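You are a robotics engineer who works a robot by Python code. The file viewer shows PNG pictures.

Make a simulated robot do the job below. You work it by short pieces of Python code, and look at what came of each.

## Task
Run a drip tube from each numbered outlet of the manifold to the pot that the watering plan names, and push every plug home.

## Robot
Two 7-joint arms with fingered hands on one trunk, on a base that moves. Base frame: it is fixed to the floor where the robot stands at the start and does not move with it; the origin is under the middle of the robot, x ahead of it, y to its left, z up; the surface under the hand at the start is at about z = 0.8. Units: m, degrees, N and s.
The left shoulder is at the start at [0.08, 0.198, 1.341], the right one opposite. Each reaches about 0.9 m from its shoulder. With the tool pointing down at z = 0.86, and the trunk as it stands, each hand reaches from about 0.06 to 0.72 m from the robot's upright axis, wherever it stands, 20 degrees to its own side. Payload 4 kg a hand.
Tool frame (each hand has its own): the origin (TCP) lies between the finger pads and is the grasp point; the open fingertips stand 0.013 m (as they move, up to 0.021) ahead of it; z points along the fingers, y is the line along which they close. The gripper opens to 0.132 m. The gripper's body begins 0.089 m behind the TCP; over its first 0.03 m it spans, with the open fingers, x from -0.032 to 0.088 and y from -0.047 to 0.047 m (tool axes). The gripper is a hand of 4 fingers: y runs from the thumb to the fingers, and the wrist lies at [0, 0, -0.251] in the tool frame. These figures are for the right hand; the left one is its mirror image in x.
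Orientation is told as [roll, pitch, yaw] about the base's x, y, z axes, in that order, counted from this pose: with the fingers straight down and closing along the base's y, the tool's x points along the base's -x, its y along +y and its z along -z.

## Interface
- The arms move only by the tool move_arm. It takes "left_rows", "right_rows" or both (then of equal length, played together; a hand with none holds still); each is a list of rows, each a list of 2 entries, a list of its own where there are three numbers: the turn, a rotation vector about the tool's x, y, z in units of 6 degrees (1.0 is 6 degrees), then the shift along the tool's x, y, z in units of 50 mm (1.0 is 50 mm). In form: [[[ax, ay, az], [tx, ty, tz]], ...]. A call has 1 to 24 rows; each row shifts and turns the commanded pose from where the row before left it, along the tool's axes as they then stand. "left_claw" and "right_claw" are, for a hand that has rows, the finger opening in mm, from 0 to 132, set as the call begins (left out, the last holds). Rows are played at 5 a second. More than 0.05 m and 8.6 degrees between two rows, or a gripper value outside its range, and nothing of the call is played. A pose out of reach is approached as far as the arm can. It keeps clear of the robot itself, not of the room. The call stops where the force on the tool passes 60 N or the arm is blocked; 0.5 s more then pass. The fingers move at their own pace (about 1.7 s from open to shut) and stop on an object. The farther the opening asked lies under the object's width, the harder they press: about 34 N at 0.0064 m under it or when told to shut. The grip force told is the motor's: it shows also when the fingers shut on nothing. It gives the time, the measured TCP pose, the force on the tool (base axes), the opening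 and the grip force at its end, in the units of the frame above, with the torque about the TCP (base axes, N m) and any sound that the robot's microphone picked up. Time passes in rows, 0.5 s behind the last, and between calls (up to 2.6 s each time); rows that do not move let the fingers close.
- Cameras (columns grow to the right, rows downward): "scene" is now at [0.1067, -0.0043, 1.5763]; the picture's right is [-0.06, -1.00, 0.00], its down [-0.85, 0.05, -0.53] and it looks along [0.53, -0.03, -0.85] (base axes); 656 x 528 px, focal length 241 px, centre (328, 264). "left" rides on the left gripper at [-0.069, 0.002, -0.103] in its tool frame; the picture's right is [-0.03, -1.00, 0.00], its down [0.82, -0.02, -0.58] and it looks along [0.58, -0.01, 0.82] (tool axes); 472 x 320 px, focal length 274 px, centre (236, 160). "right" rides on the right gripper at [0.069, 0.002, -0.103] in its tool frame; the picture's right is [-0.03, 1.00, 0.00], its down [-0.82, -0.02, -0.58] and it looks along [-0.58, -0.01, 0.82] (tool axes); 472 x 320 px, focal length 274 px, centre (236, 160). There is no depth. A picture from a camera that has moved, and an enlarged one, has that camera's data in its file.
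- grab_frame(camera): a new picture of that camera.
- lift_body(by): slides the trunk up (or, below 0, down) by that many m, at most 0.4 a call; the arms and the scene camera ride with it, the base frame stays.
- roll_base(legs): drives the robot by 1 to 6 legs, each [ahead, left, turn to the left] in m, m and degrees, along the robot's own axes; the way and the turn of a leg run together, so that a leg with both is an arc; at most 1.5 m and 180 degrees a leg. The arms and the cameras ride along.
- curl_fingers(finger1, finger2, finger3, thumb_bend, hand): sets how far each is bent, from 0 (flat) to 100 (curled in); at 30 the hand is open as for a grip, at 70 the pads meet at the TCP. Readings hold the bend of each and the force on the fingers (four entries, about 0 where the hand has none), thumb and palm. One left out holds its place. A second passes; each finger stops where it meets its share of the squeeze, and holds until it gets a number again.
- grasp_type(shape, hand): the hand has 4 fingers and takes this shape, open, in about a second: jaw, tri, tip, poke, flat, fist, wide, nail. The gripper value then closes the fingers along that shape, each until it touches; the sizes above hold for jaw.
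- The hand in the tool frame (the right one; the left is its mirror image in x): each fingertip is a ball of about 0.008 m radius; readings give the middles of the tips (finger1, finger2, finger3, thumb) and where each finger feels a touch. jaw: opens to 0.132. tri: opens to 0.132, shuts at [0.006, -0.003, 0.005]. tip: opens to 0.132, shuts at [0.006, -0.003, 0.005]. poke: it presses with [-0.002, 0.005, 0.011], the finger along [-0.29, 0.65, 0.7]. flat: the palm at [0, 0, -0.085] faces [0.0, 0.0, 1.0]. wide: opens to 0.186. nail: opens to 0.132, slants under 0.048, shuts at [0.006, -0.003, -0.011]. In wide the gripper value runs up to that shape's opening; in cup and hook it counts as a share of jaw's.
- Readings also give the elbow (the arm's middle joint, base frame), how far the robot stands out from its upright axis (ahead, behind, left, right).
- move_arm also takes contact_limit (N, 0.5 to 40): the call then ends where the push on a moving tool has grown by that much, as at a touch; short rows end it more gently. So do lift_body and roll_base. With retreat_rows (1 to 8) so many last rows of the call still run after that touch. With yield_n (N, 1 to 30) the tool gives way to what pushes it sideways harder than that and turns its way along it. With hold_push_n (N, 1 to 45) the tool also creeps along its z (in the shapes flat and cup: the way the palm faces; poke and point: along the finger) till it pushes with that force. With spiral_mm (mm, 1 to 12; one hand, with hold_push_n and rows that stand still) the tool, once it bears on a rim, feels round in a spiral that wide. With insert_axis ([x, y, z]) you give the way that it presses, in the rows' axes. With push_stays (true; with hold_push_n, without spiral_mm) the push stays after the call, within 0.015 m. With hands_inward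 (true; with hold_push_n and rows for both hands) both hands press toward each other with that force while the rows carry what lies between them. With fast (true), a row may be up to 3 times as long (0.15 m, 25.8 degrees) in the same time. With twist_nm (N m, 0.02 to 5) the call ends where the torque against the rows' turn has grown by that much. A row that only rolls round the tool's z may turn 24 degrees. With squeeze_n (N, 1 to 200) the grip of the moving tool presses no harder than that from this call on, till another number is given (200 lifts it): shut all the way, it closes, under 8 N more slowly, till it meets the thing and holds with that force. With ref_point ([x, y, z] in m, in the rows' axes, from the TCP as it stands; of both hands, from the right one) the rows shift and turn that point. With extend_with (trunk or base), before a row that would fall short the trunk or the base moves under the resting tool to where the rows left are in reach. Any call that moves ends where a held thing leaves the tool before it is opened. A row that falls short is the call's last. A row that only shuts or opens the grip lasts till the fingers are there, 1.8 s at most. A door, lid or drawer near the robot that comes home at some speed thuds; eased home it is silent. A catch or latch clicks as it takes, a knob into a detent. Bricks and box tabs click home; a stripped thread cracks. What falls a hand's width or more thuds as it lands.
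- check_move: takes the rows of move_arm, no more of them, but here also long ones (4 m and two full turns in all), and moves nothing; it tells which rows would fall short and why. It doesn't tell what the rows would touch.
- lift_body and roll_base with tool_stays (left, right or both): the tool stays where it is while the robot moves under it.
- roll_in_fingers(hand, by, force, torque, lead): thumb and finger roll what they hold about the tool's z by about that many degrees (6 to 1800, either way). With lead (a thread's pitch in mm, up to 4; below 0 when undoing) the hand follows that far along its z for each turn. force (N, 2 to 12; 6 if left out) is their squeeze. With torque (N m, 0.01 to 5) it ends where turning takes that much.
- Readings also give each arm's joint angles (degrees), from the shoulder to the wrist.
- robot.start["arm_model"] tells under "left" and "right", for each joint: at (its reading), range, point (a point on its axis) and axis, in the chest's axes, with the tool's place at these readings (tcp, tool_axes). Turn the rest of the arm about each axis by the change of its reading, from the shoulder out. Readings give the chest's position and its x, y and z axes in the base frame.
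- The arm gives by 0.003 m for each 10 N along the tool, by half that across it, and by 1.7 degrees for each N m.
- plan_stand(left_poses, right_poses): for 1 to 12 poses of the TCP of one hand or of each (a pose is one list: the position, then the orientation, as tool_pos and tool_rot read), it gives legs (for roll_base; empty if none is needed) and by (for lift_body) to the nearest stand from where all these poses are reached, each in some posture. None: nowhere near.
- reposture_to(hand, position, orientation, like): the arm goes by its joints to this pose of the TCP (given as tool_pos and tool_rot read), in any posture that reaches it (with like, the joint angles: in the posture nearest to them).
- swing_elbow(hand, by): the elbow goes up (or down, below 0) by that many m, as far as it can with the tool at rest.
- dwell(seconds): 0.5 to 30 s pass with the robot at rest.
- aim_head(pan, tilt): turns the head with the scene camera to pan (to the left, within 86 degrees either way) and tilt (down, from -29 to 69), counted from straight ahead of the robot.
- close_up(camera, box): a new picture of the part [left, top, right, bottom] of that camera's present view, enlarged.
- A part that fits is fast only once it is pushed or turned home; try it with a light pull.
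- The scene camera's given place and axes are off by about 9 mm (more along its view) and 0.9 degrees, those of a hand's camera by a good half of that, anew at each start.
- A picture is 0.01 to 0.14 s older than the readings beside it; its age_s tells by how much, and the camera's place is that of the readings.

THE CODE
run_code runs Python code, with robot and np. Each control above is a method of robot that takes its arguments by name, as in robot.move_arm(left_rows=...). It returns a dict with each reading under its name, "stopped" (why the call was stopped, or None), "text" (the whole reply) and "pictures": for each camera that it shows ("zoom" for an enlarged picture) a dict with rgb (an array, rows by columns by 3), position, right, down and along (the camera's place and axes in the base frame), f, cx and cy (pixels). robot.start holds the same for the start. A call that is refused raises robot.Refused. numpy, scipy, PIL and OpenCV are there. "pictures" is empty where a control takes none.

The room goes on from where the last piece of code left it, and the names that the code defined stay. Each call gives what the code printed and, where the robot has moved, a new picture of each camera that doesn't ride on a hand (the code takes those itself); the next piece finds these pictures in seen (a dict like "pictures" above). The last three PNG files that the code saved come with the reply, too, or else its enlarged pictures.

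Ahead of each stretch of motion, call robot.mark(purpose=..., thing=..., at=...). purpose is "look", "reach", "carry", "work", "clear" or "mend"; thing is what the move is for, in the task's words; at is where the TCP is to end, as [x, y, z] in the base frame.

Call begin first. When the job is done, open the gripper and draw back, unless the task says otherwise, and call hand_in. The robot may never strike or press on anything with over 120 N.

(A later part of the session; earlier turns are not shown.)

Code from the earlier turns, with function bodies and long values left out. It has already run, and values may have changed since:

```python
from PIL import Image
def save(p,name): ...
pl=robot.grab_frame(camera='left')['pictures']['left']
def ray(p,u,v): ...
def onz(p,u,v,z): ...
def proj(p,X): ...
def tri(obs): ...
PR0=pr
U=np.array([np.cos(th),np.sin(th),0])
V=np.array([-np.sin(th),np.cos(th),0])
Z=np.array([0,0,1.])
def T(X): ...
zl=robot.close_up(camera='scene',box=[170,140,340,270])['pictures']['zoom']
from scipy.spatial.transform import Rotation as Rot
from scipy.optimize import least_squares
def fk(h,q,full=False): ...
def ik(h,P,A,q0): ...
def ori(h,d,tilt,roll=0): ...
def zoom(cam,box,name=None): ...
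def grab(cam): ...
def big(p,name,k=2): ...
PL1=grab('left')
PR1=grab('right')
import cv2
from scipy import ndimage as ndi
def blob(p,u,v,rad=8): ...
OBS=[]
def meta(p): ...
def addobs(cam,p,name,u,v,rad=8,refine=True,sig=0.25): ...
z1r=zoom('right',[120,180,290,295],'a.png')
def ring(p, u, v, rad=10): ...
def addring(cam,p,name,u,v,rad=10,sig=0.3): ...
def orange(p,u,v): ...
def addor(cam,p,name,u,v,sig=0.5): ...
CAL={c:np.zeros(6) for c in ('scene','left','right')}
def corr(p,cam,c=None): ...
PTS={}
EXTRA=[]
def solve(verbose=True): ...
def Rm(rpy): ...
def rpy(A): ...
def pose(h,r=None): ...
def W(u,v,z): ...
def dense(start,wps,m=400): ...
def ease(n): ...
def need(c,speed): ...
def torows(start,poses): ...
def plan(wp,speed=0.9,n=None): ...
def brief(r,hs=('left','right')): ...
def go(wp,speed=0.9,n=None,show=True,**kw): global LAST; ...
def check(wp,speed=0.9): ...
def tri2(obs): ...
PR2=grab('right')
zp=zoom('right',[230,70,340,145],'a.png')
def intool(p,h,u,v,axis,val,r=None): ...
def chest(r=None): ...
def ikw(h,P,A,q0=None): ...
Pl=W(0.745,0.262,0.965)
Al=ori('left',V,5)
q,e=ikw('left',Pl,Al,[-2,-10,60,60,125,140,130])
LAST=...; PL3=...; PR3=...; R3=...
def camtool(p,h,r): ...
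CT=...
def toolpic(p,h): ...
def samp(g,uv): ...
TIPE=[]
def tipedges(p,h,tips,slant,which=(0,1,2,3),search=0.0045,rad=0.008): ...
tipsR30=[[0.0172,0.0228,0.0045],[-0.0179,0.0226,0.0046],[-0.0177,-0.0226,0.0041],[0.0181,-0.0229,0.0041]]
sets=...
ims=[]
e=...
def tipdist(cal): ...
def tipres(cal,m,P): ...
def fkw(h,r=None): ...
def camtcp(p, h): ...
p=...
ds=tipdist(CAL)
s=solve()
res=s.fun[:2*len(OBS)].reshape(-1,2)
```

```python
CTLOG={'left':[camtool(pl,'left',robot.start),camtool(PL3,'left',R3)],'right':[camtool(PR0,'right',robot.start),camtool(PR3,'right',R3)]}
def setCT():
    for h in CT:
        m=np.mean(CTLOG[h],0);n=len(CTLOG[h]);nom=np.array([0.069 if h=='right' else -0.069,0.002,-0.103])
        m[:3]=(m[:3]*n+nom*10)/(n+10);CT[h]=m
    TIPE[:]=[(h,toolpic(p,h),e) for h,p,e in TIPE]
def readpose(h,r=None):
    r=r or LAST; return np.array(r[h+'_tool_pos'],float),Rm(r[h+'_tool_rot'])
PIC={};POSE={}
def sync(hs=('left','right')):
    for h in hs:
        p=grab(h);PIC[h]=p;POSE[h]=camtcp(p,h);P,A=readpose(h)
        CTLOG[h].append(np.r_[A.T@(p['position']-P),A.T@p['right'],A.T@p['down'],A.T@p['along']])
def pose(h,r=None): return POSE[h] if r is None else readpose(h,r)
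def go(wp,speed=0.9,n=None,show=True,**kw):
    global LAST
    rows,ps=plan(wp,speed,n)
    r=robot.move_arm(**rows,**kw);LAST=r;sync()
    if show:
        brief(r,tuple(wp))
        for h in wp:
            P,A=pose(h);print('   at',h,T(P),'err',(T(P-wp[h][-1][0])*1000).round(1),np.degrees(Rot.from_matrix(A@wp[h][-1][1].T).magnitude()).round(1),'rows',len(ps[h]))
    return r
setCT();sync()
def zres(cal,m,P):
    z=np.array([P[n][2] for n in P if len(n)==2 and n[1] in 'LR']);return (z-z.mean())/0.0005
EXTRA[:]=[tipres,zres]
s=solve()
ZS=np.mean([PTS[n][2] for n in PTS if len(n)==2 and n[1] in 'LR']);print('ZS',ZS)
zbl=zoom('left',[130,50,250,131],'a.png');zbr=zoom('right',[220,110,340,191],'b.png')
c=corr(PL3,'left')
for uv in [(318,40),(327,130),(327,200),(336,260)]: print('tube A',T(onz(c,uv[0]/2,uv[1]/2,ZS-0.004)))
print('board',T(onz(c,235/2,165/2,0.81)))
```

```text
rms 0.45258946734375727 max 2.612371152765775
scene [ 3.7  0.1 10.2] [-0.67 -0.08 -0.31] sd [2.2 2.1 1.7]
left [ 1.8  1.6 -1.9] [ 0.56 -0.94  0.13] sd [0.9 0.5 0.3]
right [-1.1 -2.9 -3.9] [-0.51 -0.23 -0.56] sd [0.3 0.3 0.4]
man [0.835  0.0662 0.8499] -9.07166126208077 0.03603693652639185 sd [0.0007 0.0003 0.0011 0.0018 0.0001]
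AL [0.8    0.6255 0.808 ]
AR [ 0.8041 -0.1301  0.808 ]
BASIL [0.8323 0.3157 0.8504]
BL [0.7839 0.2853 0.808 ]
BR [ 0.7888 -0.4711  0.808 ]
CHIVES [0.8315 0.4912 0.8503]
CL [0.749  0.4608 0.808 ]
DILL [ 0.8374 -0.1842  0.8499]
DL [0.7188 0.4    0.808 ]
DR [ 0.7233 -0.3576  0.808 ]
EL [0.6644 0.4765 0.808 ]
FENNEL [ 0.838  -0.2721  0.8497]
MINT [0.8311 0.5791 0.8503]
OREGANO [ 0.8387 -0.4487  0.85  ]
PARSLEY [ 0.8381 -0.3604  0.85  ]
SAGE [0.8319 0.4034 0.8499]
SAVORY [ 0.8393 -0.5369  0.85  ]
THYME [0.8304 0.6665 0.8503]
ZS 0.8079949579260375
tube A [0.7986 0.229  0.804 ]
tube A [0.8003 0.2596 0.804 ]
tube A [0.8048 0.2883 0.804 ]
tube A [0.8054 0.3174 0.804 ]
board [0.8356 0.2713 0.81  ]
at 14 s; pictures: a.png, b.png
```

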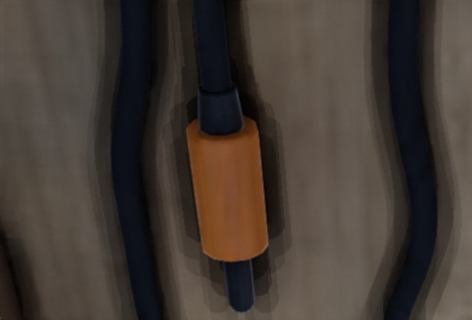

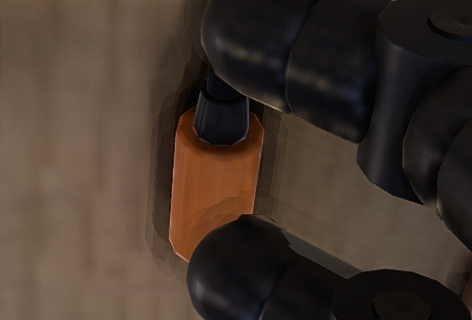

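```python
def oness(p):
    a=ndi.gaussian_filter(p['rgb'].astype(float),(0.8,0.8,0));return (a[...,0]-a[...,2])/(a.sum(2)+25)
def projN(q,X):
    X=X-q['position'];z=X@q['along'];return np.c_[q['cx']+q['f']*(X@q['right'])/z,q['cy']+q['f']*(X@q['down'])/z]
def dirv(yaw,pit): return np.array([np.cos(pit)*np.cos(yaw),np.cos(pit)*np.sin(yaw),np.sin(pit)])
def cylpts(C,d,R,a,b,n=40):
    e1=np.cross(d,Z);e1/=np.linalg.norm(e1);e2=np.cross(d,e1);t=np.linspace(0,2*np.pi,n,endpoint=False)
    c=np.outer(np.cos(t),e1)*R+np.outer(np.sin(t),e2)*R
    return np.r_[C+d*a+c,C+d*b+c]
from scipy.spatial import ConvexHull
def hulldist(pts2,x):
    eq=ConvexHull(pts2).equations;return (x@eq[:,:2].T+eq[:,2]).max(1)
def contour(p,uv,thr=None):
    o=oness(p);m=o>0.2;lab,n=ndi.label(m);yy,xx=np.nonzero(lab);i=np.argmin((yy-uv[1])**2+(xx-uv[0])**2);m=lab==lab[yy[i],xx[i]]
    cs,_=cv2.findContours(m.astype(np.uint8),cv2.RETR_EXTERNAL,cv2.CHAIN_APPROX_NONE);c=max(cs,key=len)[:,0,:].astype(float)+0.5
    d=hulldist(c,c);return c[d>-1.5*max(1,p['f']/1100)],m
RS,LS,LN=0.0068,0.026,0.014
def draw(p,cam,C,d,name=None,extra=(),im=None):
    q=corr(p,cam);im=p['rgb'].copy() if im is None else im
    for R,a,b in ((RS,-LS/2,LS/2),(0.0025,LS/2,LS/2+LN)):
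        x=projN(q,cylpts(C,d,R,a,b));hl=x[ConvexHull(x).vertices]
        cv2.polylines(im,[np.round((hl-0.5)*16).astype(np.int32)],True,(0,255,0),1,cv2.LINE_AA,4)
    for X in extra:
        x=proj(q,X)-0.5;cv2.drawMarker(im,(int(round(x[0])),int(round(x[1]))),(255,0,255),cv2.MARKER_CROSS,9,1)
    if name: Image.fromarray(im).save(name)
    return im
def fitflat(p,cam,C0,d0,dims=False):
    q=corr(p,cam);c,m=contour(p,proj(q,C0));cy,cx=ndi.center_of_mass(m);C0=onz(q,cx,cy,ZS)
    def un(x): return np.r_[x[:2],ZS],dirv(x[2],0),(x[3] if dims else RS),(x[4] if dims else LS)
    def f(x):
        C,d,R,L=un(x);return hulldist(projN(q,cylpts(C,d,R,-L/2,L/2)),c)+0.5
    x0=np.r_[C0[:2],np.arctan2(d0[1],d0[0])] ; x0=np.r_[x0,RS,LS] if dims else x0
    s=least_squares(f,x0,x_scale=[1e-3,1e-3,0.02]+[1e-3]*2*dims,loss='cauchy',f_scale=1.0)
    return un(s.x)+(np.median(abs(s.fun)),)
def yawT(d): t=T(d);return np.degrees(np.arctan2(t[1],t[0]))
ims=[]
for p,cam,n,d in [(zbl,'left','BL',V),(zp,'right','BR',-V),(zbr,'right','BR',-V),(z1r,'right','AR',-V)]:
    C,d,R,L,e=fitflat(p,cam,PTS[n],d,True);print(n,T(C),yawT(d),R,L,e);ims.append(draw(p,cam,C,d))
    if p is zbl: print('tip',(onz(corr(p,cam),242,311,ZS)-C)@d,'relief',(onz(corr(p,cam),218,93,ZS)-C)@d)
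    if p is zp: print('tip',(onz(corr(p,cam),153,270,ZS)-C)@d,'relief',(onz(corr(p,cam),167,55,ZS)-C)@d)
    if p is z1r: print('tip',(onz(corr(p,cam),139,50,ZS)-C)@d,'relief',(onz(corr(p,cam),239,49,ZS)-C)@d)
Image.fromarray(np.vstack([np.hstack(ims[:2]),np.hstack(ims[2:])])).save('a.png')
```

```text
BL [0.7836 0.2839 0.808 ] 90.30343915732016 0.007242056280334465 0.025476604331711353 0.46045211919523865
tip 0.029277796781006803 relief -0.019715636999820284
BR [ 0.7893 -0.4689  0.808 ] -89.80797740844862 0.007331133930891596 0.02517038241185829 0.47808586046747337
tip 0.029870249815168535 relief -0.019222942411318233
BR [ 0.79   -0.4697  0.808 ] -89.45406579065488 0.00725118033060212 0.024143883614246228 0.35050773123438717
AR [ 0.8033 -0.1295  0.808 ] -89.48422699008204 0.0074559218706531935 0.026568816493556257 0.3891570633091135
tip 0.029126852228789277 relief -0.02092894816552938
at 14 s; pictures: a.png
```

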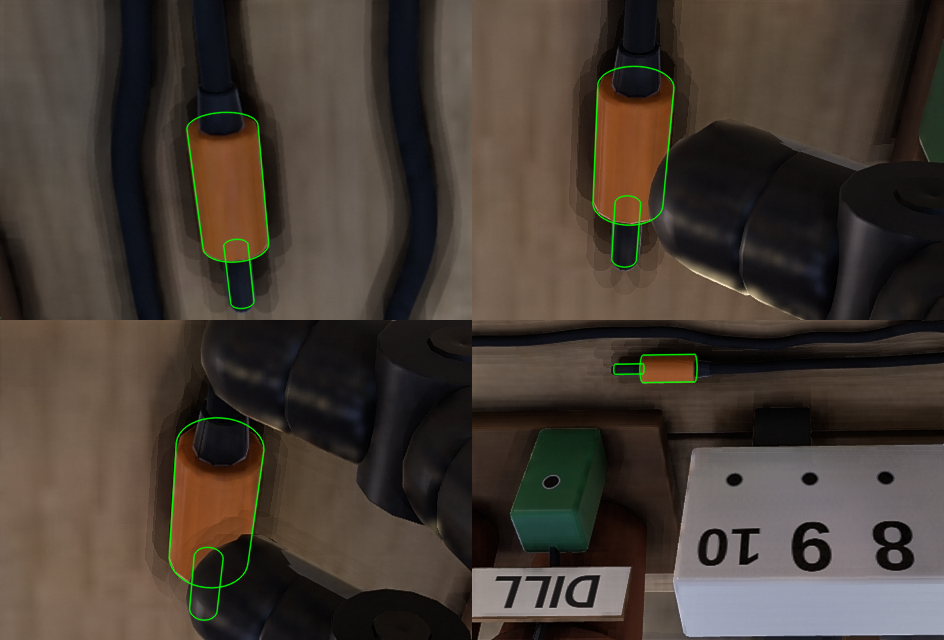

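```python
RS,LS,LN=0.0072,0.0254,0.016
ZT=ZS-0.007
def Gt(h): return np.array([-0.018 if h=='right' else 0.018,0,0.0045])
def grasp_pose(h,C,d,lean=0,tilt=0,w=0.021,ax=-0.003,side=0,up=0):
    sgn=-1 if d@V>0 else 1
    A=ori(h,d,tilt,sgn*lean);G=C+d*ax+side*U
    G[2]=ZT+0.0083+(w/2+0.008)*abs(np.sin(np.radians(lean)))+max(0,0.036*np.sin(np.radians(tilt)))+up
    return G-A@Gt(h),A
CL_,dL_,*_=fitflat(zbl,'left',PTS['BL'],V);CR_,dR_,*_=fitflat(zp,'right',PTS['BR'],-V)
gL=grasp_pose('left',CL_,dL_,8,-2.5,side=-0.001);gR=grasp_pose('right',CR_,dR_,6,0)
print(T(gL[0]),T(gR[0]))
wp={'left':[(W(0.752,0.264,0.885),ori('left',V,3,-3)),(gL[0]+0.022*Z-0.004*U,gL[1])],'right':[(gR[0]+0.022*Z-0.003*U,gR[1])]}
check(wp)
robot.mark(purpose='reach',thing='both plugs of the first drip tube',at=list(map(float,gL[0])))
r=go(wp,n=11,left_claw=22,right_claw=22)
print(r['left_fingertips'],r['right_fingertips'])
zl_=zoom('left',[166,90,306,185]);zr_=zoom('right',[166,90,306,185])
Image.fromarray(np.vstack([np.hstack([PIC['left']['rgb'],PIC['right']['rgb']]),np.hstack([zl_['rgb'],zr_['rgb']])])).save('a.png')
```

```text
[0.7819 0.2631 0.8171] [ 0.7888 -0.4478  0.8157]
2 rows: every row is in reach
left fingertips at the last pose, as now bent (base frame): [[0.882, 0.101, 0.845], [0.888, 0.137, 0.843], [0.743, 0.16, 0.822], [0.737, 0.125, 0.823]]
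right fingertips at the last pose, as now bent (base frame): [[0.725, -0.558, 0.835], [0.718, -0.593, 0.835], [0.673, -0.585, 0.83], [0.68, -0.55, 0.83]]
t 16.9 stopped None chest z 1.2954 []
  left [0.778  0.2644 0.837 ] [8.1, -2.1, -99.7] F [-0.2  0.1  1. ] w 0.0227 g 0.1 q [1.2, -7.5, 46.5, 70.6, 137.5, 126.7, 134.8]
  right [ 0.7855 -0.4463  0.839 ] [5.8, -0.1, -100.0] F [ 0.4 -0.5  0.1] w 0.0224 g 0.2 q [36.5, 27.1, 21.4, 53.6, 142.5, 120.1, 103.6]
   at left [0.778  0.2629 0.8377] err [ 0.1 -0.1 -1.4] 0.3 rows 11
   at right [ 0.7849 -0.4485  0.8374] err [-0.9 -0.7 -0.3] 0.4 rows 11
[[-0.0178, 0.0189, 0.0052], [0.0178, 0.0189, 0.0054], [0.0176, -0.0194, 0.0045], [-0.018, -0.0184, 0.0047]] [[0.018, 0.0189, 0.0049], [-0.0179, 0.0189, 0.0052], [-0.0173, -0.0199, 0.0052], [0.0181, -0.0189, 0.005]]
at 17 s; pictures: scene, a.png
```

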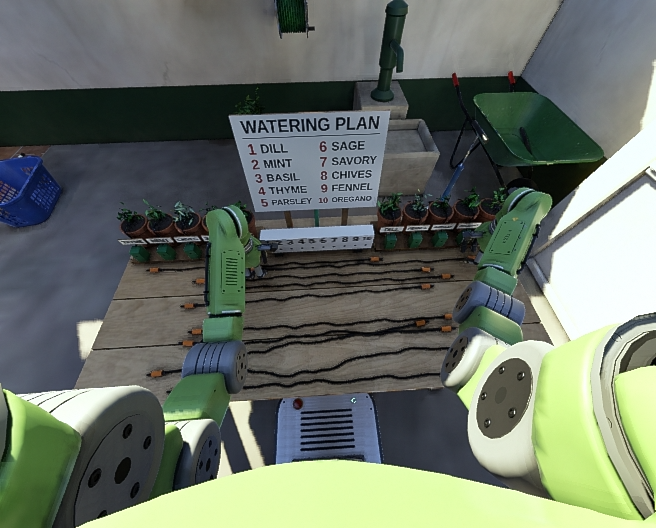

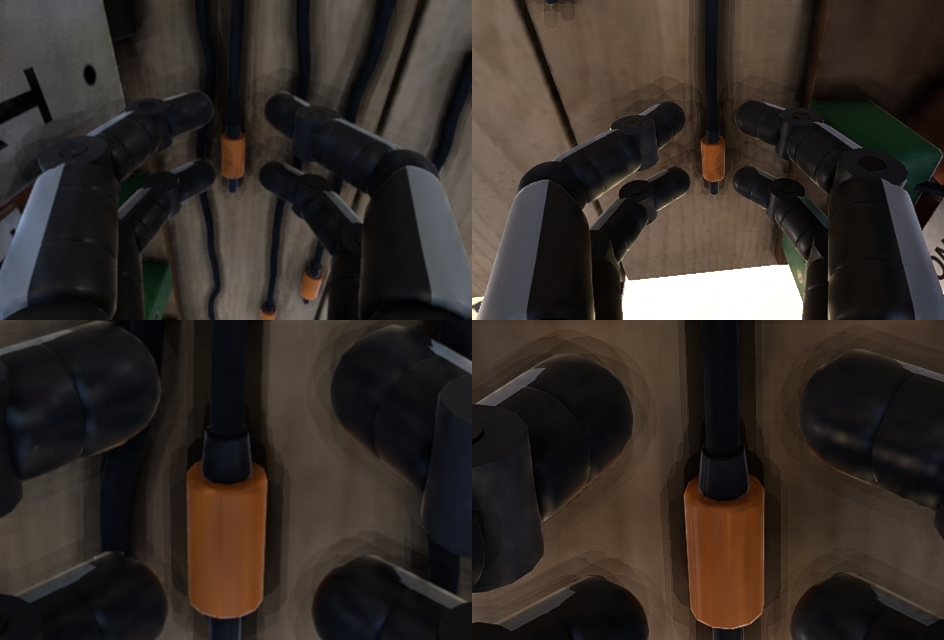

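```python
def Gt(h): return np.array([-0.018 if h=='right' else 0.018,0,0.005])
a=fitflat(zl_,'left',CL_,V,True);b=fitflat(zr_,'right',CR_,-V,True)
print(T(a[0]),yawT(a[1]),a[2:],T(b[0]),yawT(b[1]),b[2:])
CL_,dL_=a[:2];CR_,dR_=b[:2]
gL=grasp_pose('left',CL_,dL_,8,-2.5,w=0.022,side=-0.001);gR=grasp_pose('right',CR_,dR_,6,0,w=0.022)
wp={'left':[(gL[0]-0.001*Z,gL[1])],'right':[(gR[0]-0.001*Z,gR[1])]}
r=go(wp,n=5,contact_limit=3)
print(r['text'])
def tipsw(h): 
    P,A=pose(h);return np.array([T(P+A@np.array(t)) for t in LAST[h+'_fingertips']])
print(tipsw('left'),tipsw('right'))
def hands(name='a.png',box=(166,90,306,185)):
    global ZL,ZR
    ZL=zoom('left',box);ZR=zoom('right',box)
    Image.fromarray(np.vstack([np.hstack([PIC['left']['rgb'],PIC['right']['rgb']]),np.hstack([ZL['rgb'],ZR['rgb']])])).save(name)
hands(box=(166,110,306,205))
```

```text
[0.7843 0.2828 0.808 ] 90.18201265566877 (np.float64(0.007090253382621908), np.float64(0.024551983583627476), np.float64(0.5180998764640492)) [ 0.789  -0.4703  0.808 ] -89.80391797849725 (np.float64(0.007420209341236092), np.float64(0.024965153072517038), np.float64(0.8197469551661527))
t 18.8 stopped stopped in row 5 (right hand): the force on the tool changed by as much as was asked; the commanded pose now lies on the row's line, as far along as the tool got chest z 1.2954 []
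  left [0.7832 0.263  0.8174] [8.4, -2.6, -99.5] F [-0.4  0.4 -0.2] w 0.0227 g 0.0 q [1.4, -5.9, 42.6, 70.0, 141.0, 121.7, 137.7]
  right [ 0.7862 -0.4472  0.8169] [6.4, 0.0, -99.6] F [-1.4 -0.1  0.5] w 0.0221 g 0.1 q [36.6, 28.4, 18.1, 52.3, 146.0, 114.5, 105.9]
   at left [0.7829 0.2637 0.8191] err [0.3 1.6 2.5] 0.3 rows 5
   at right [ 0.7871 -0.4493  0.8173] err [-1.3 -0.   2. ] 0.4 rows 5
clock: 18.8
left_tool_pos: [0.8161, 0.1287, 0.8174]
left_tool_rot: [8.4, -2.6, -99.5]
left_contact_force: [-0.3, 0.5, -0.2]
left_wrist_torque: [-0.04, 0.02, 0.02]
left_width: 0.0227
left_grasp_force: 0.0
left_shape: jaw
left_bend: [63.0, 63.0, 63.0, 63.0]
left_finger forces: [0.1, 0.0, 0.0, 0.0, 0.0, 0.0]
left_fingertips: [[-0.0178, 0.0189, 0.0052], [0.0178, 0.0189, 0.0054], [0.0176, -0.0194, 0.0045], [-0.018, -0.0184, 0.0047]]
left_joint angles: [1.4, -5.9, 42.6, 70.0, 141.0, 121.7, 137.7]
left_elbow: [0.4786, 0.1929, 1.0123]
right_tool_pos: [0.7006, -0.572, 0.8169]
right_tool_rot: [6.4, 0.0, -99.6]
right_contact_force: [-1.4, 0.1, 0.5]
right_wrist_torque: [0.02, -0.07, 0.0]
right_width: 0.0221
right_grasp_force: 0.1
right_shape: tip
right_bend: [63.0, 63.0, 63.0, 63.0]
right_finger forces: [0.6, 0.3, 0.0, 0.1, 0.2, 0.1]
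right_fingertips: [[0.0183, 0.0186, 0.0063], [-0.0179, 0.0189, 0.0052], [-0.0173, -0.0199, 0.0052], [0.0181, -0.0189, 0.005]]
right_touch: [[0.0165, 0.0553, -0.0405], [-0.0153, 0.0542, -0.0412], -, -]
right_joint angles: [36.6, 28.4, 18.1, 52.3, 146.0, 114.5, 105.9]
right_elbow: [0.4598, -0.3444, 1.0567]
left joints allow a turn about the tool's z of: [320.0, -30.0]
right joints allow a turn about the tool's z of: [60.0, -280.0]
trunk travel left (down, up): [-0.704, 0.136]
robot x, y, heading: [0.2586, 0.0249, -9.7]
stands out: [0.593, 0.275, 0.275, 0.573]
chest position: [0.2586, 0.0249, 1.2954]
chest axes: [[0.9858, -0.1682, -0.0022], [0.1682, 0.9858, 0.0009], [0.002, -0.0013, 1.0]]
head pan, tilt: [-3.3, 58.1]
stopped in row 5 (right hand): the force on the tool changed by as much as was asked; the commanded pose now lies on the row's line, as far along as the tool got
[[0.8023 0.2458 0.8175]
 [0.8024 0.2813 0.8157]
 [0.7644 0.2809 0.8111]
 [0.7654 0.2454 0.8127]] [[ 0.8063 -0.431   0.813 ]
 [ 0.8065 -0.4672  0.8142]
 [ 0.768  -0.4667  0.8099]
 [ 0.7689 -0.4313  0.8101]]
at 19 s; pictures: scene, a.png
```

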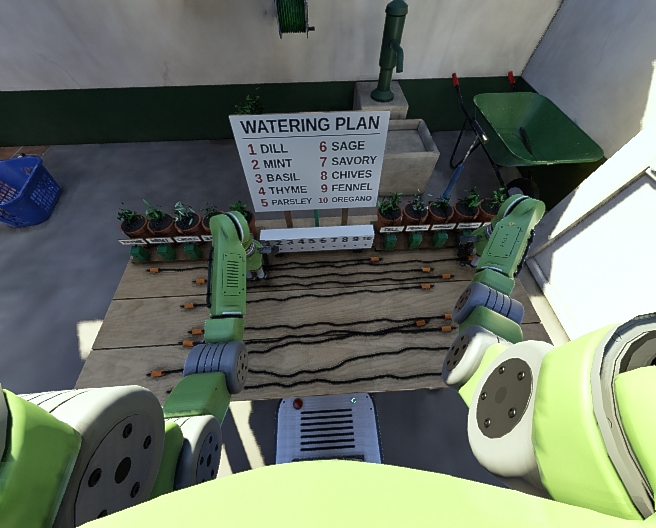

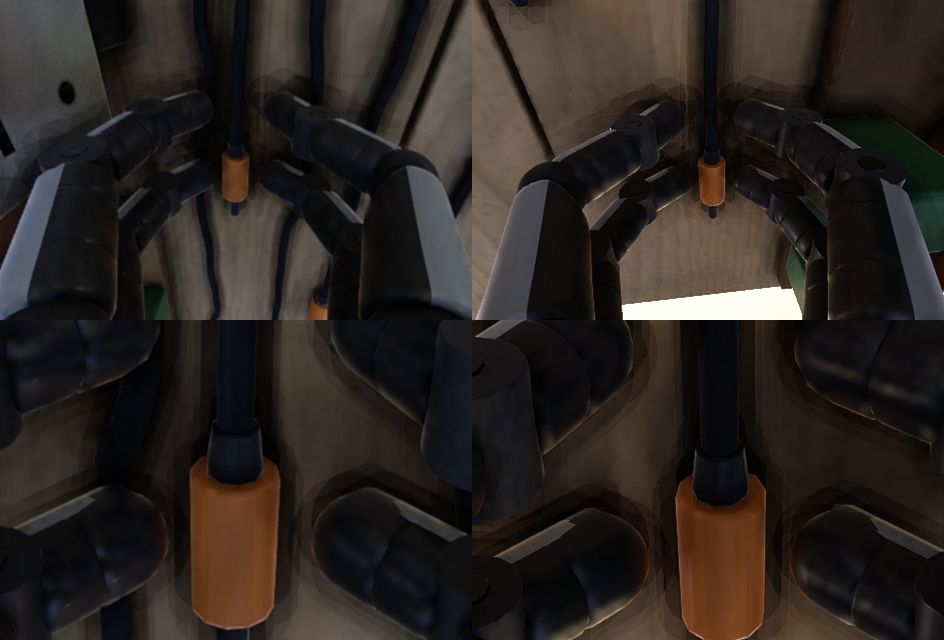

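```python
def turn_about(PA,pt,rv):
    R=Rot.from_rotvec(rv).as_matrix();return pt+R@(PA[0]-pt),R@PA[1]
Pr,Ar=turn_about(pose('right'),W(0.768,-0.45,0.8099),-V*np.radians(1.5))
r=go({'left':[(pose('left')[0]-0.0022*Z,pose('left')[1])],'right':[(Pr-0.0008*Z+0.0005*U,Ar)]},n=1)
print(tipsw('left'),tipsw('right'),r.get('left_touch'),r.get('right_touch'))
def fing(hs=('left','right')):
    for h in hs: print(' ',h,'w',LAST[h+'_width'],'g',LAST[h+'_grasp_force'],'ff',LAST[h+'_finger forces'],'tips',LAST[h+'_fingertips'],'touch',LAST.get(h+'_touch'))
ZERO=[[0,0,0],[0,0,0]]
def claw(n=1,**kw):
    global LAST
    a={}
    for h in ('left','right'):
        if h in kw: a[h+'_rows']=[ZERO]*n;a[h+'_claw']=kw.pop(h)
    LAST=robot.move_arm(**a,**kw);sync();return LAST
r=claw(left=0,right=0);brief(r);fing();hands(box=(166,110,306,225))
```

```text
t 19.4 stopped None chest z 1.2955 []
  left [0.7824 0.2639 0.8169] [8.4, -2.6, -99.5] F [-0.7 -0.7  2.7] w 0.0227 g 0.1 q [1.4, -5.9, 42.5, 70.0, 141.1, 121.5, 137.8]
  right [ 0.7872 -0.4469  0.8166] [7.6, 0.1, -99.4] F [ 0.4 -0.1  0.5] w 0.0224 g 0.0 q [36.9, 27.4, 18.3, 53.5, 147.2, 113.9, 105.8]
   at left [0.7815 0.2635 0.8186] err [-1.4 -0.2  1.7] 0.1 rows 1
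   at right [ 0.7878 -0.4486  0.817 ] err [0.4 0.7 0. ] 0.3 rows 1
[[0.801  0.2456 0.8171]
 [0.801  0.2812 0.8152]
 [0.763  0.2807 0.8105]
 [0.764  0.2452 0.8121]] [[ 0.8082 -0.4299  0.8139]
 [ 0.8073 -0.4665  0.8144]
 [ 0.7688 -0.466   0.8092]
 [ 0.7697 -0.4306  0.8095]] [None, None, [0.0228, -0.0173, 0.0136], None] [None, None, None, [0.0175, -0.0214, 0.0147]]
t 20.9 stopped None chest z 1.2954 []
  left [0.7824 0.2642 0.8164] [8.4, -2.6, -99.5] F [-0.3  1.3  0.2] w 0.0 g 11.4 q [1.4, -5.9, 42.5, 70.0, 141.1, 121.4, 137.8]
  right [ 0.787  -0.4469  0.8168] [7.6, 0.1, -99.2] F [-0.4  0.3  1. ] w 0.0 g 34.0 q [36.9, 27.4, 18.4, 53.4, 147.1, 113.9, 105.7]
  left w 0.0 g 11.4 ff [0.0, 0.2, 0.1, 0.0, 0.1, 0.1] tips [[-0.018, 0.0082, 0.0072], [0.0182, 0.015, 0.0054], [0.0186, -0.0126, 0.0054], [-0.0178, -0.0049, 0.0076]] touch None
  right w 0.0 g 34.0 ff [0.0, 4.7, 4.5, 0.0, 0.9, 0.0] tips [[0.0186, 0.0098, 0.0067], [-0.0183, 0.0127, 0.005], [-0.0176, -0.0122, 0.0055], [0.0175, -0.0055, 0.0067]] touch [None, [-0.0178, 0.0062, 0.0065], [-0.0193, -0.0064, 0.0071], [0.0179, -0.0075, 0.0164]]
at 22 s; pictures: scene, a.png
```

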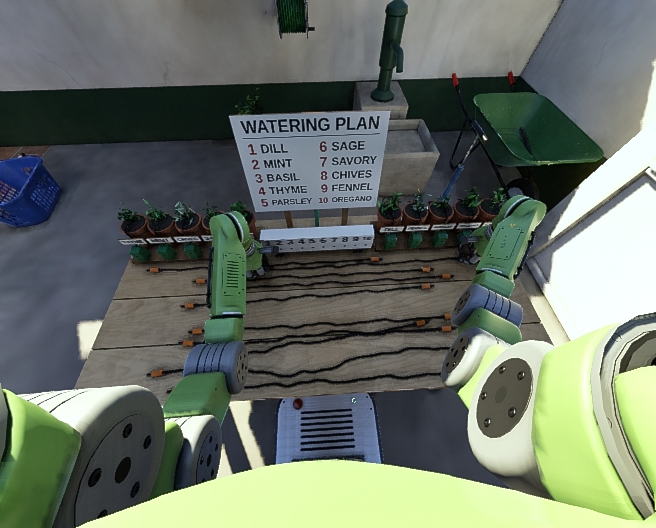

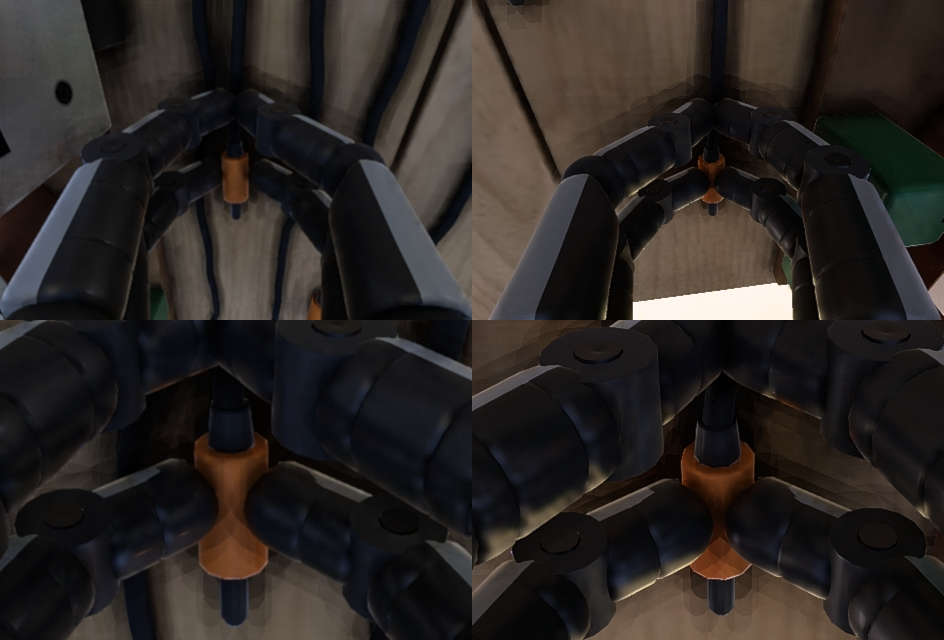

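```python
LAST=robot.dwell(seconds=0.5);sync();brief(LAST);fing();print(LAST['left_bend'],LAST['right_bend']);hands(box=(166,110,306,225))
```

```text
t 22.4 stopped None chest z 1.2954 []
  left [0.7837 0.264  0.8189] [8.5, -2.6, -99.5] F [-0.   0.1  3.1] w 0.0 g 4.5 q [1.4, -5.9, 42.5, 70.0, 141.1, 121.5, 137.7]
  right [ 0.7888 -0.4472  0.8181] [7.7, -0.2, -99.3] F [ 0.4 -0.5  4.1] w 0.0 g 33.2 q [36.8, 27.4, 18.5, 53.6, 147.0, 113.9, 105.8]
  left w 0.0 g 4.5 ff [0.1, 4.6, 4.2, 0.1, 0.1, 0.1] tips [[-0.0183, 0.0075, 0.0069], [0.0178, 0.0134, 0.0049], [0.0183, -0.0093, 0.0051], [-0.018, -0.0007, 0.006]] touch [None, [0.0188, 0.008, 0.0077], [0.0192, -0.0049, 0.0074], None]
  right w 0.0 g 33.2 ff [0.0, 29.1, 28.0, 0.1, 0.0, 0.0] tips [[0.0186, 0.0085, 0.0061], [-0.0179, 0.009, 0.0036], [-0.0185, -0.0088, 0.0039], [0.0182, -0.0049, 0.006]] touch [None, [-0.0168, 0.0062, 0.0097], [-0.0196, -0.006, 0.0098], None]
[70.0, 67.0, 69.0, 70.0] [70.0, 70.0, 70.0, 70.0]
at 23 s; pictures: scene, a.png
```

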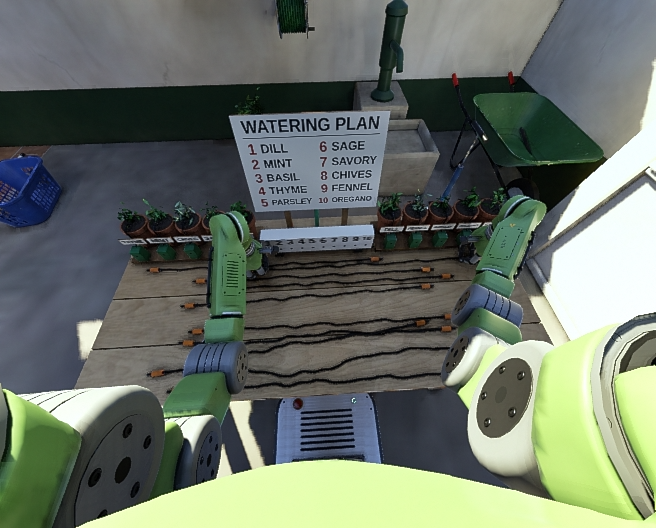

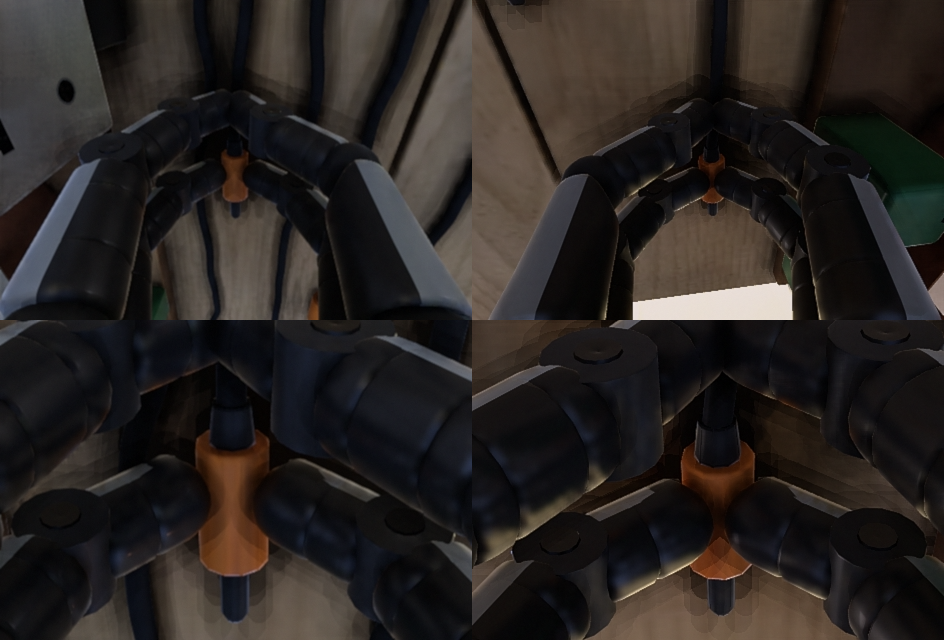

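```python
robot.mark(purpose='mend',thing='grip on both plugs of the first drip tube',at=list(map(float,pose('left')[0]-0.01*U)))
gL=grasp_pose('left',CL_-0.0105*U,dL_,0,-1);gR=grasp_pose('right',CR_-0.010*U,dR_,0,-1)
r=go({'left':[(gL[0]-0.0005*Z,gL[1])],'right':[(gR[0]-0.0008*Z,gR[1])]},n=5,left_claw=17,right_claw=17)
print(tipsw('left'),tipsw('right'));fing();hands(box=(166,110,306,225))
```

```text
t 24.0 stopped None chest z 1.2955 []
  left [0.7762 0.262  0.815 ] [0.4, -0.7, -99.4] F [ 2.6 -0.2  7.5] w 0.0187 g 0.1 q [0.0, -0.9, 43.8, 61.2, 133.5, 130.3, 133.4]
  right [ 0.7805 -0.4493  0.8152] [0.5, 1.0, -99.2] F [2.9 0.4 5.7] w 0.018 g 0.1 q [35.7, 34.1, 16.0, 45.1, 141.8, 117.3, 104.5]
   at left [0.7754 0.2628 0.8157] err [1.5 0.9 1.5] 0.5 rows 5
   at right [ 0.7824 -0.4487  0.8145] err [3.5 0.6 0.7] 0.3 rows 5
[[0.7929 0.2444 0.8103]
 [0.7928 0.2816 0.8101]
 [0.7567 0.2808 0.81  ]
 [0.7584 0.2444 0.8104]] [[ 0.7979 -0.4306  0.81  ]
 [ 0.8001 -0.4661  0.8092]
 [ 0.7663 -0.4663  0.809 ]
 [ 0.7657 -0.4306  0.8097]]
  left w 0.0187 g 0.1 ff [0.0, 2.4, 0.9, 0.1, 0.0, 0.1] tips [[-0.0184, 0.0174, 0.0056], [0.0188, 0.0175, 0.0054], [0.0182, -0.0186, 0.0054], [-0.0183, -0.0171, 0.0054]] touch [None, [0.0204, 0.0165, 0.0134], [0.0229, -0.0182, 0.0143], None]
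  right w 0.018 g 0.1 ff [0.0, 4.5, 1.1, 0.0, 0.0, 0.1] tips [[0.018, 0.0156, 0.0049], [-0.0176, 0.0176, 0.0051], [-0.0176, -0.0162, 0.0052], [0.0182, -0.0166, 0.0051]] touch [None, [-0.0231, 0.0165, 0.0142], [-0.0231, -0.0166, 0.0139], None]
at 25 s; pictures: scene, a.png
```

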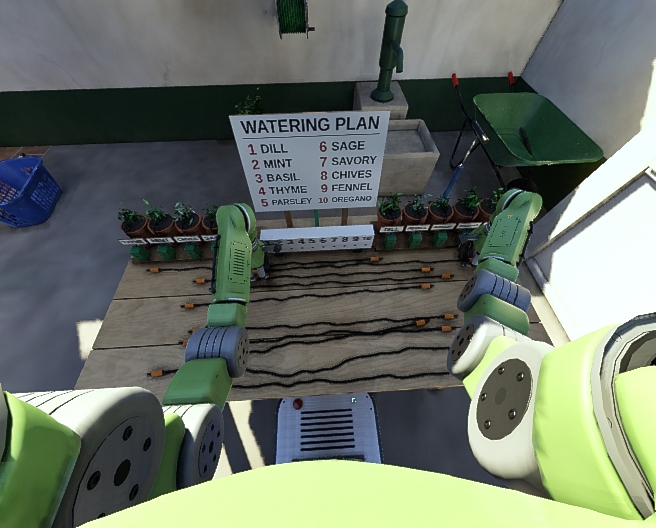

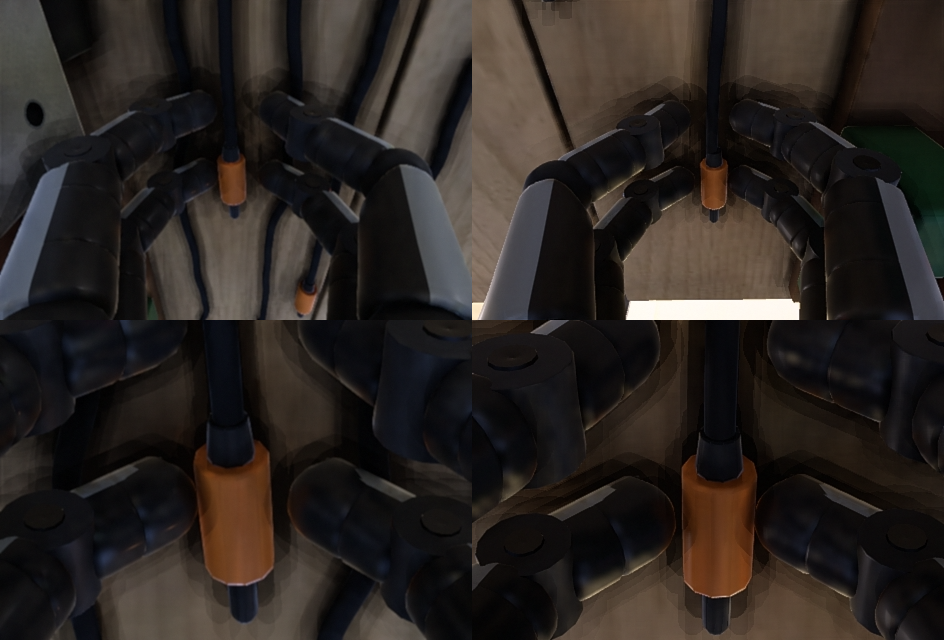

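```python
r=claw(n=4,left=7,right=7);brief(r);fing();hands(box=(166,110,306,225))
```

```text
t 26.7 stopped None chest z 1.2955 []
  left [0.775  0.2623 0.8132] [-0.1, -0.5, -99.1] F [-0.8 -0.5  5.6] w 0.0094 g 13.7 q [-0.1, -0.8, 43.7, 60.8, 133.1, 130.5, 133.4]
  right [ 0.7804 -0.4479  0.8142] [0.2, 1.0, -99.3] F [1.8 0.3 5. ] w 0.0097 g 15.9 q [35.7, 34.0, 16.0, 45.1, 141.7, 117.4, 104.6]
  left w 0.0094 g 13.7 ff [0.0, 15.2, 19.1, 0.1, 0.0, 0.1] tips [[-0.0184, 0.0088, 0.0037], [0.0184, 0.0111, 0.0043], [0.0182, -0.0121, 0.0035], [-0.0179, -0.0093, 0.0038]] touch [None, [0.0174, 0.0062, 0.0053], [0.0185, -0.0073, 0.0053], None]
  right w 0.0097 g 15.9 ff [0.0, 17.1, 16.4, 0.1, 0.0, 0.0] tips [[0.0187, 0.0072, 0.0034], [-0.0177, 0.0123, 0.0041], [-0.0179, -0.0111, 0.004], [0.0195, -0.008, 0.0033]] touch [None, [-0.0193, 0.0072, 0.0057], [-0.0195, -0.0072, 0.0045], None]
at 27 s; pictures: scene, a.png
```

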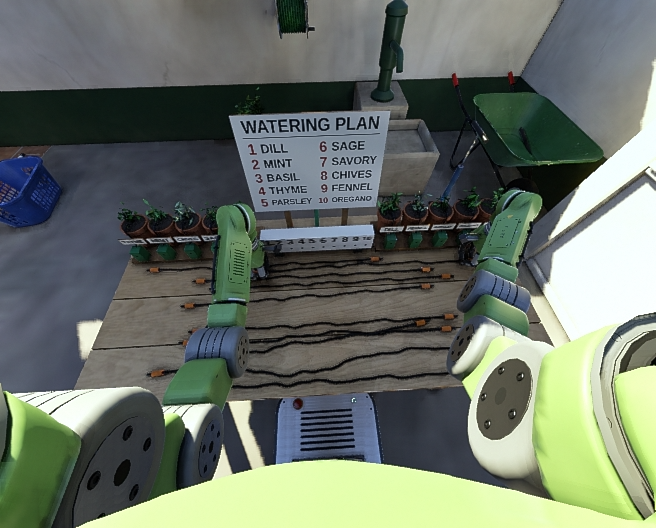

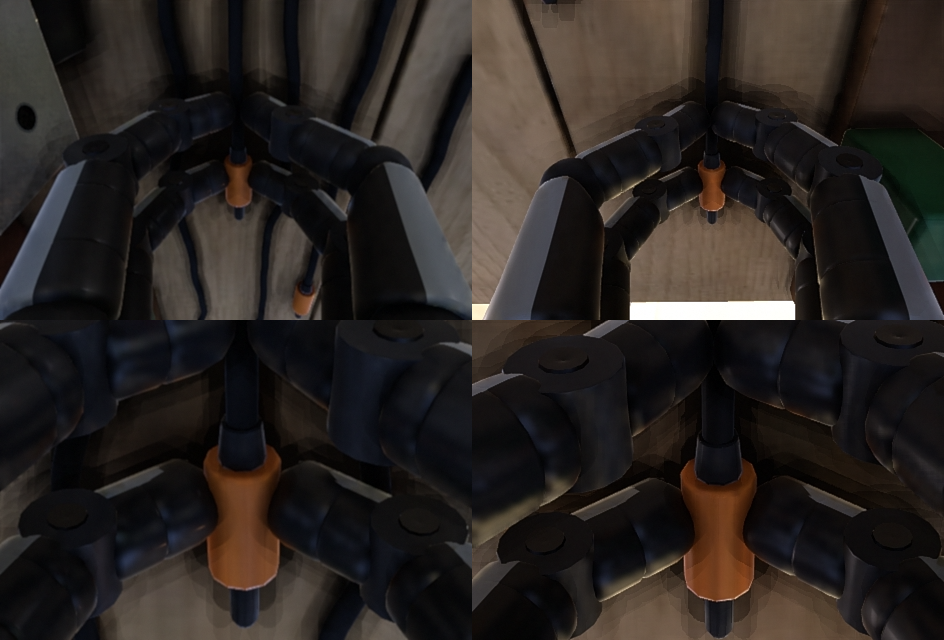

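```python
INH={}
def inhand_flat(h,p):
    P,A=camtcp(p,h);f=np.array([-1.,0,0]) if h=='right' else np.array([1.,0,0])
    C,d,_,_,e=fitflat(p,h,P+A@(Gt(h)+f*0.008),A@f);INH[h]=(A.T@(C-P),A.T@d);print(h,'in hand',INH[h],round(e,2));return draw(p,h,C,d)
Image.fromarray(np.hstack([inhand_flat('left',ZL),inhand_flat('right',ZR)])).save('a.png')
GZ={'left':ZL,'right':ZR}
TIP=0.029
def Nrm(): a=PTS['man'][3];return np.array([np.cos(a),np.sin(a),0])
def align(a,b):
    v=np.cross(a,b);s=np.linalg.norm(v);return np.eye(3) if s<1e-9 else Rot.from_rotvec(v/s*np.arctan2(s,a@b)).as_matrix()
def plug_pose(h,X,gap,roll=0,n=None):
    n=Nrm() if n is None else n;C,d=INH[h];A=ori(h,n,0,roll);A=align(A@d,n)@A
    return X-n*gap-A@(C+d*TIP),A
def yawed(h,deg,tilt=0,roll=0): return ori(h,np.cos(np.radians(deg))*U+np.sin(np.radians(deg))*V,tilt,roll)
pL=plug_pose('left',PTS['o1'],0.014);pR=plug_pose('right',PTS['DILL'],0.014)
wp={'left':[(W(0.765,0.258,0.85),yawed('left',85)),(W(0.69,0.215,0.925),yawed('left',50)),(W(0.66,0.20,0.905),yawed('left',20)),(W(0.71,0.222,0.875),yawed('left',4)),pL],
    'right':[(W(0.77,-0.44,0.855),yawed('right',-86)),(W(0.68,-0.28,0.955),yawed('right',-52)),(W(0.635,-0.14,0.92),yawed('right',-20)),(W(0.70,-0.17,0.878),yawed('right',-4)),pR]}
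check(wp,0.8)
```

```text
left in hand (array([ 0.0197, -0.0009,  0.0052]), array([ 0.9997, -0.0222, -0.0085])) 0.67
right in hand (array([-0.0203,  0.0005,  0.004 ]), array([-0.9997,  0.0151, -0.0199])) 1.49
18 rows: right hand would fall short: row 10, 11, 12 (row 10: the arm would meet the robot's body; short by 0.008 m and 1.0 degrees; another posture of the arm reaches the last pose; with extend_with the robot looks for a place from which the rows are in reach)
left fingertips at the last pose, as now bent (base frame): [[0.779, 0.091, 0.85], [0.814, 0.082, 0.85], [0.818, 0.105, 0.849], [0.782, 0.109, 0.85]]
right fingertips at the last pose, as now bent (base frame): [[0.717, -0.3, 0.852], [0.753, -0.302, 0.85], [0.749, -0.325, 0.85], [0.713, -0.315, 0.852]]
at 27 s; pictures: scene, a.png
```

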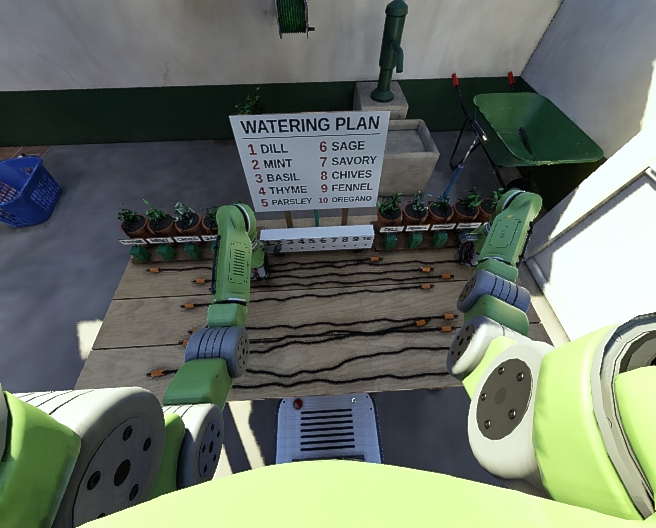

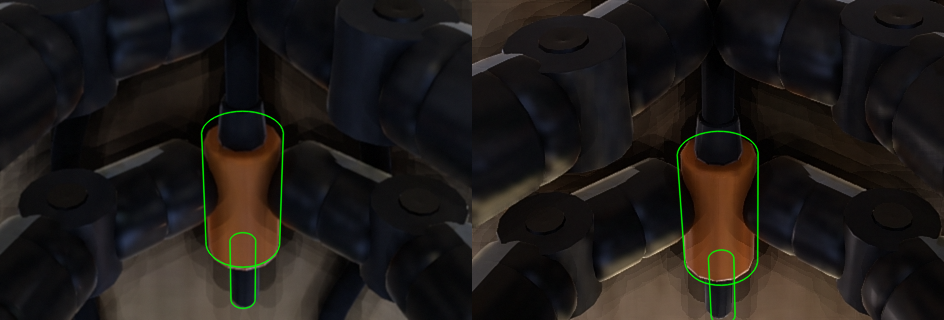

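```python
def run(wp,speed=0.8,**kw):
    rows,ps=plan(wp,speed,kw.get('n'));t=robot.check_move(**rows)['text'].split('\n')[0]
    if 'every row is in reach' not in t: print('NOT RUN:',t);return None
    return go(wp,speed,**kw)
wp={'left':[(W(0.765,0.258,0.85),yawed('left',85)),(W(0.69,0.215,0.92),yawed('left',50,5)),(W(0.665,0.20,0.90),yawed('left',20,5)),(W(0.71,0.222,0.875),yawed('left',4)),pL],
    'right':[(W(0.77,-0.44,0.855),yawed('right',-86)),(W(0.685,-0.29,0.945),yawed('right',-52,8)),(W(0.655,-0.15,0.91),yawed('right',-20,8)),(W(0.71,-0.172,0.875),yawed('right',-4,2)),pR]}
robot.mark(purpose='carry',thing='drip tube from outlet 1 to the DILL pot',at=list(map(float,pR[0])))
r=run(wp)
if r:
    fing();hands(box=(156,130,316,238));zoom('scene',[170,205,470,400],'b.png')
```

```text
t 29.8 stopped stopped in row 14 (right hand): the held thing left the tool; the commanded pose is now the measured one chest z 1.3154 []
  left [0.6658 0.2036 0.897 ] [0.2, 4.7, -171.0] F [-1.   0.  -0.4] w 0.0077 g 0.0 q [-12.1, -35.3, 70.2, 78.1, 123.8, 139.9, 66.2]
  right [ 0.6563 -0.1509  0.9104] [-0.1, -7.4, -29.4] F [-0.4  0.3  0.1] w 0.0083 g 0.0 q [1.9, -36.5, 64.4, 89.9, 121.0, 143.6, 50.1]
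   at left [0.6661 0.2054 0.8967] err [-104.8  -21.9   41.6] 20.0 rows 17
   at right [ 0.6602 -0.1513  0.9094] err [-114.    33.6   55.1] 21.2 rows 17
  left w 0.0077 g 0.0 ff [0.0, 0.0, 0.1, 0.1, 0.0, 0.0] tips [[-0.0182, 0.0106, 0.0052], [0.0184, 0.0113, 0.0053], [0.018, -0.0107, 0.0044], [-0.0176, -0.0112, 0.0051]] touch None
  right w 0.0083 g 0.0 ff [0.0, 1.2, 1.3, 0.0, 0.0, 0.0] tips [[0.0184, 0.0115, 0.0046], [-0.0177, 0.0128, 0.0065], [-0.0183, -0.0129, 0.0059], [0.0192, -0.0113, 0.0045]] touch [None, [-0.0192, 0.0073, 0.0074], [-0.0182, -0.0069, 0.0082], None]
at 31 s; pictures: scene, a.png, b.png
```

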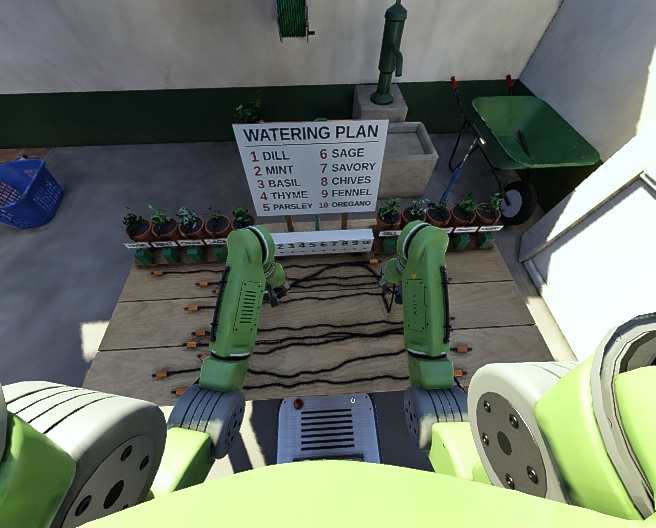

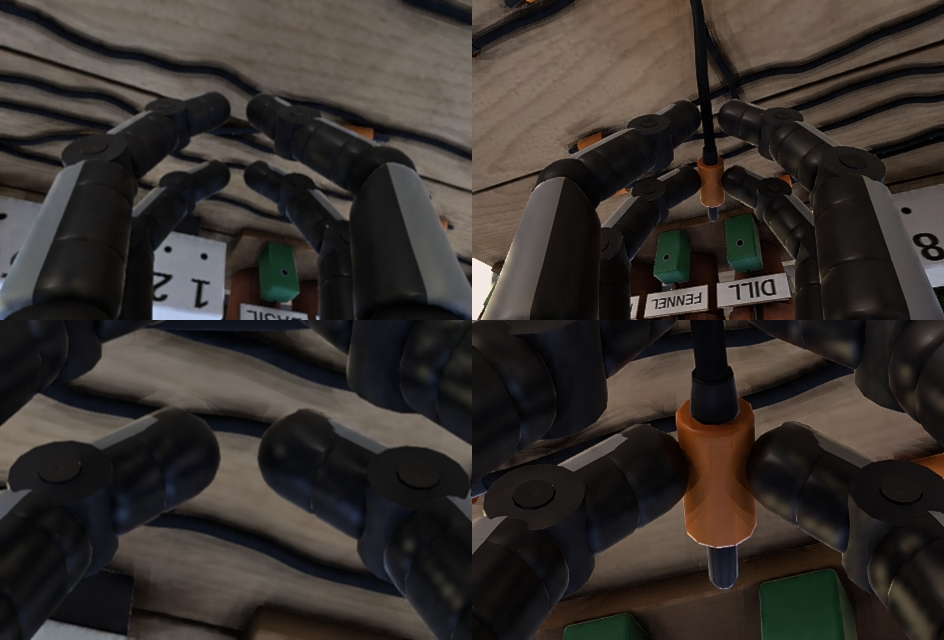

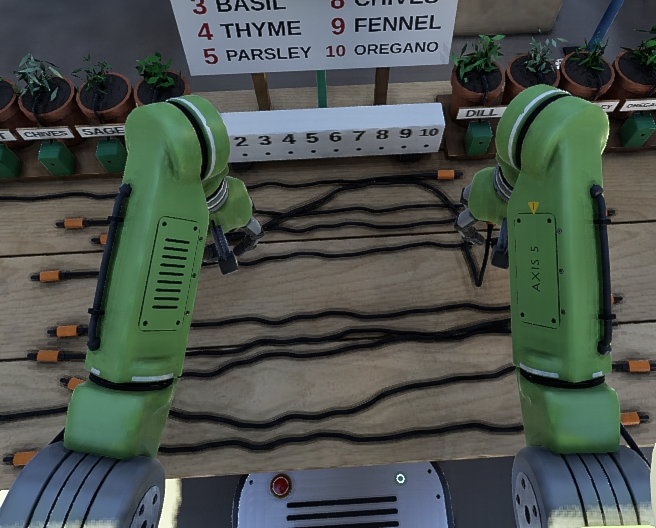

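```python
robot.mark(purpose='mend',thing='grip on the right plug of the first drip tube',at=list(map(float,pose('right')[0])))
r=claw(n=4,right=0,squeeze_n=18);brief(r);fing();hands(box=(156,110,336,232))
zoom('left',[260,60,472,204],'b.png');zoom('scene',[200,250,310,338],'c.png')
```

```text
t 33.2 stopped None chest z 1.3157 []
  left [0.6672 0.2032 0.8956] [0.1, 4.4, -170.8] F [-0.1  0.1 -0.3] w 0.0077 g 0.1 q [-12.1, -35.1, 70.2, 77.8, 123.8, 140.0, 66.1]
  right [ 0.6575 -0.1494  0.9096] [0.0, -7.3, -29.4] F [-0.6 -0.3  0.2] w 0.0002 g 4.5 q [2.1, -36.3, 64.3, 89.7, 121.0, 143.5, 50.0]
  left w 0.0077 g 0.1 ff [0.0, 0.0, 0.1, 0.0, 0.0, 0.0] tips [[-0.0182, 0.0106, 0.0052], [0.0184, 0.0113, 0.0053], [0.018, -0.0107, 0.0044], [-0.0176, -0.0112, 0.0051]] touch None
  right w 0.0002 g 4.5 ff [0.0, 4.8, 5.5, 0.0, 0.0, 0.0] tips [[0.0185, 0.0049, 0.0071], [-0.0183, 0.0111, 0.0062], [-0.0176, -0.0118, 0.0045], [0.0188, -0.0039, 0.0063]] touch [None, [-0.0188, 0.0064, 0.0076], [-0.0188, -0.0071, 0.0079], None]
at 33 s; pictures: scene, a.png, b.png, c.png
```

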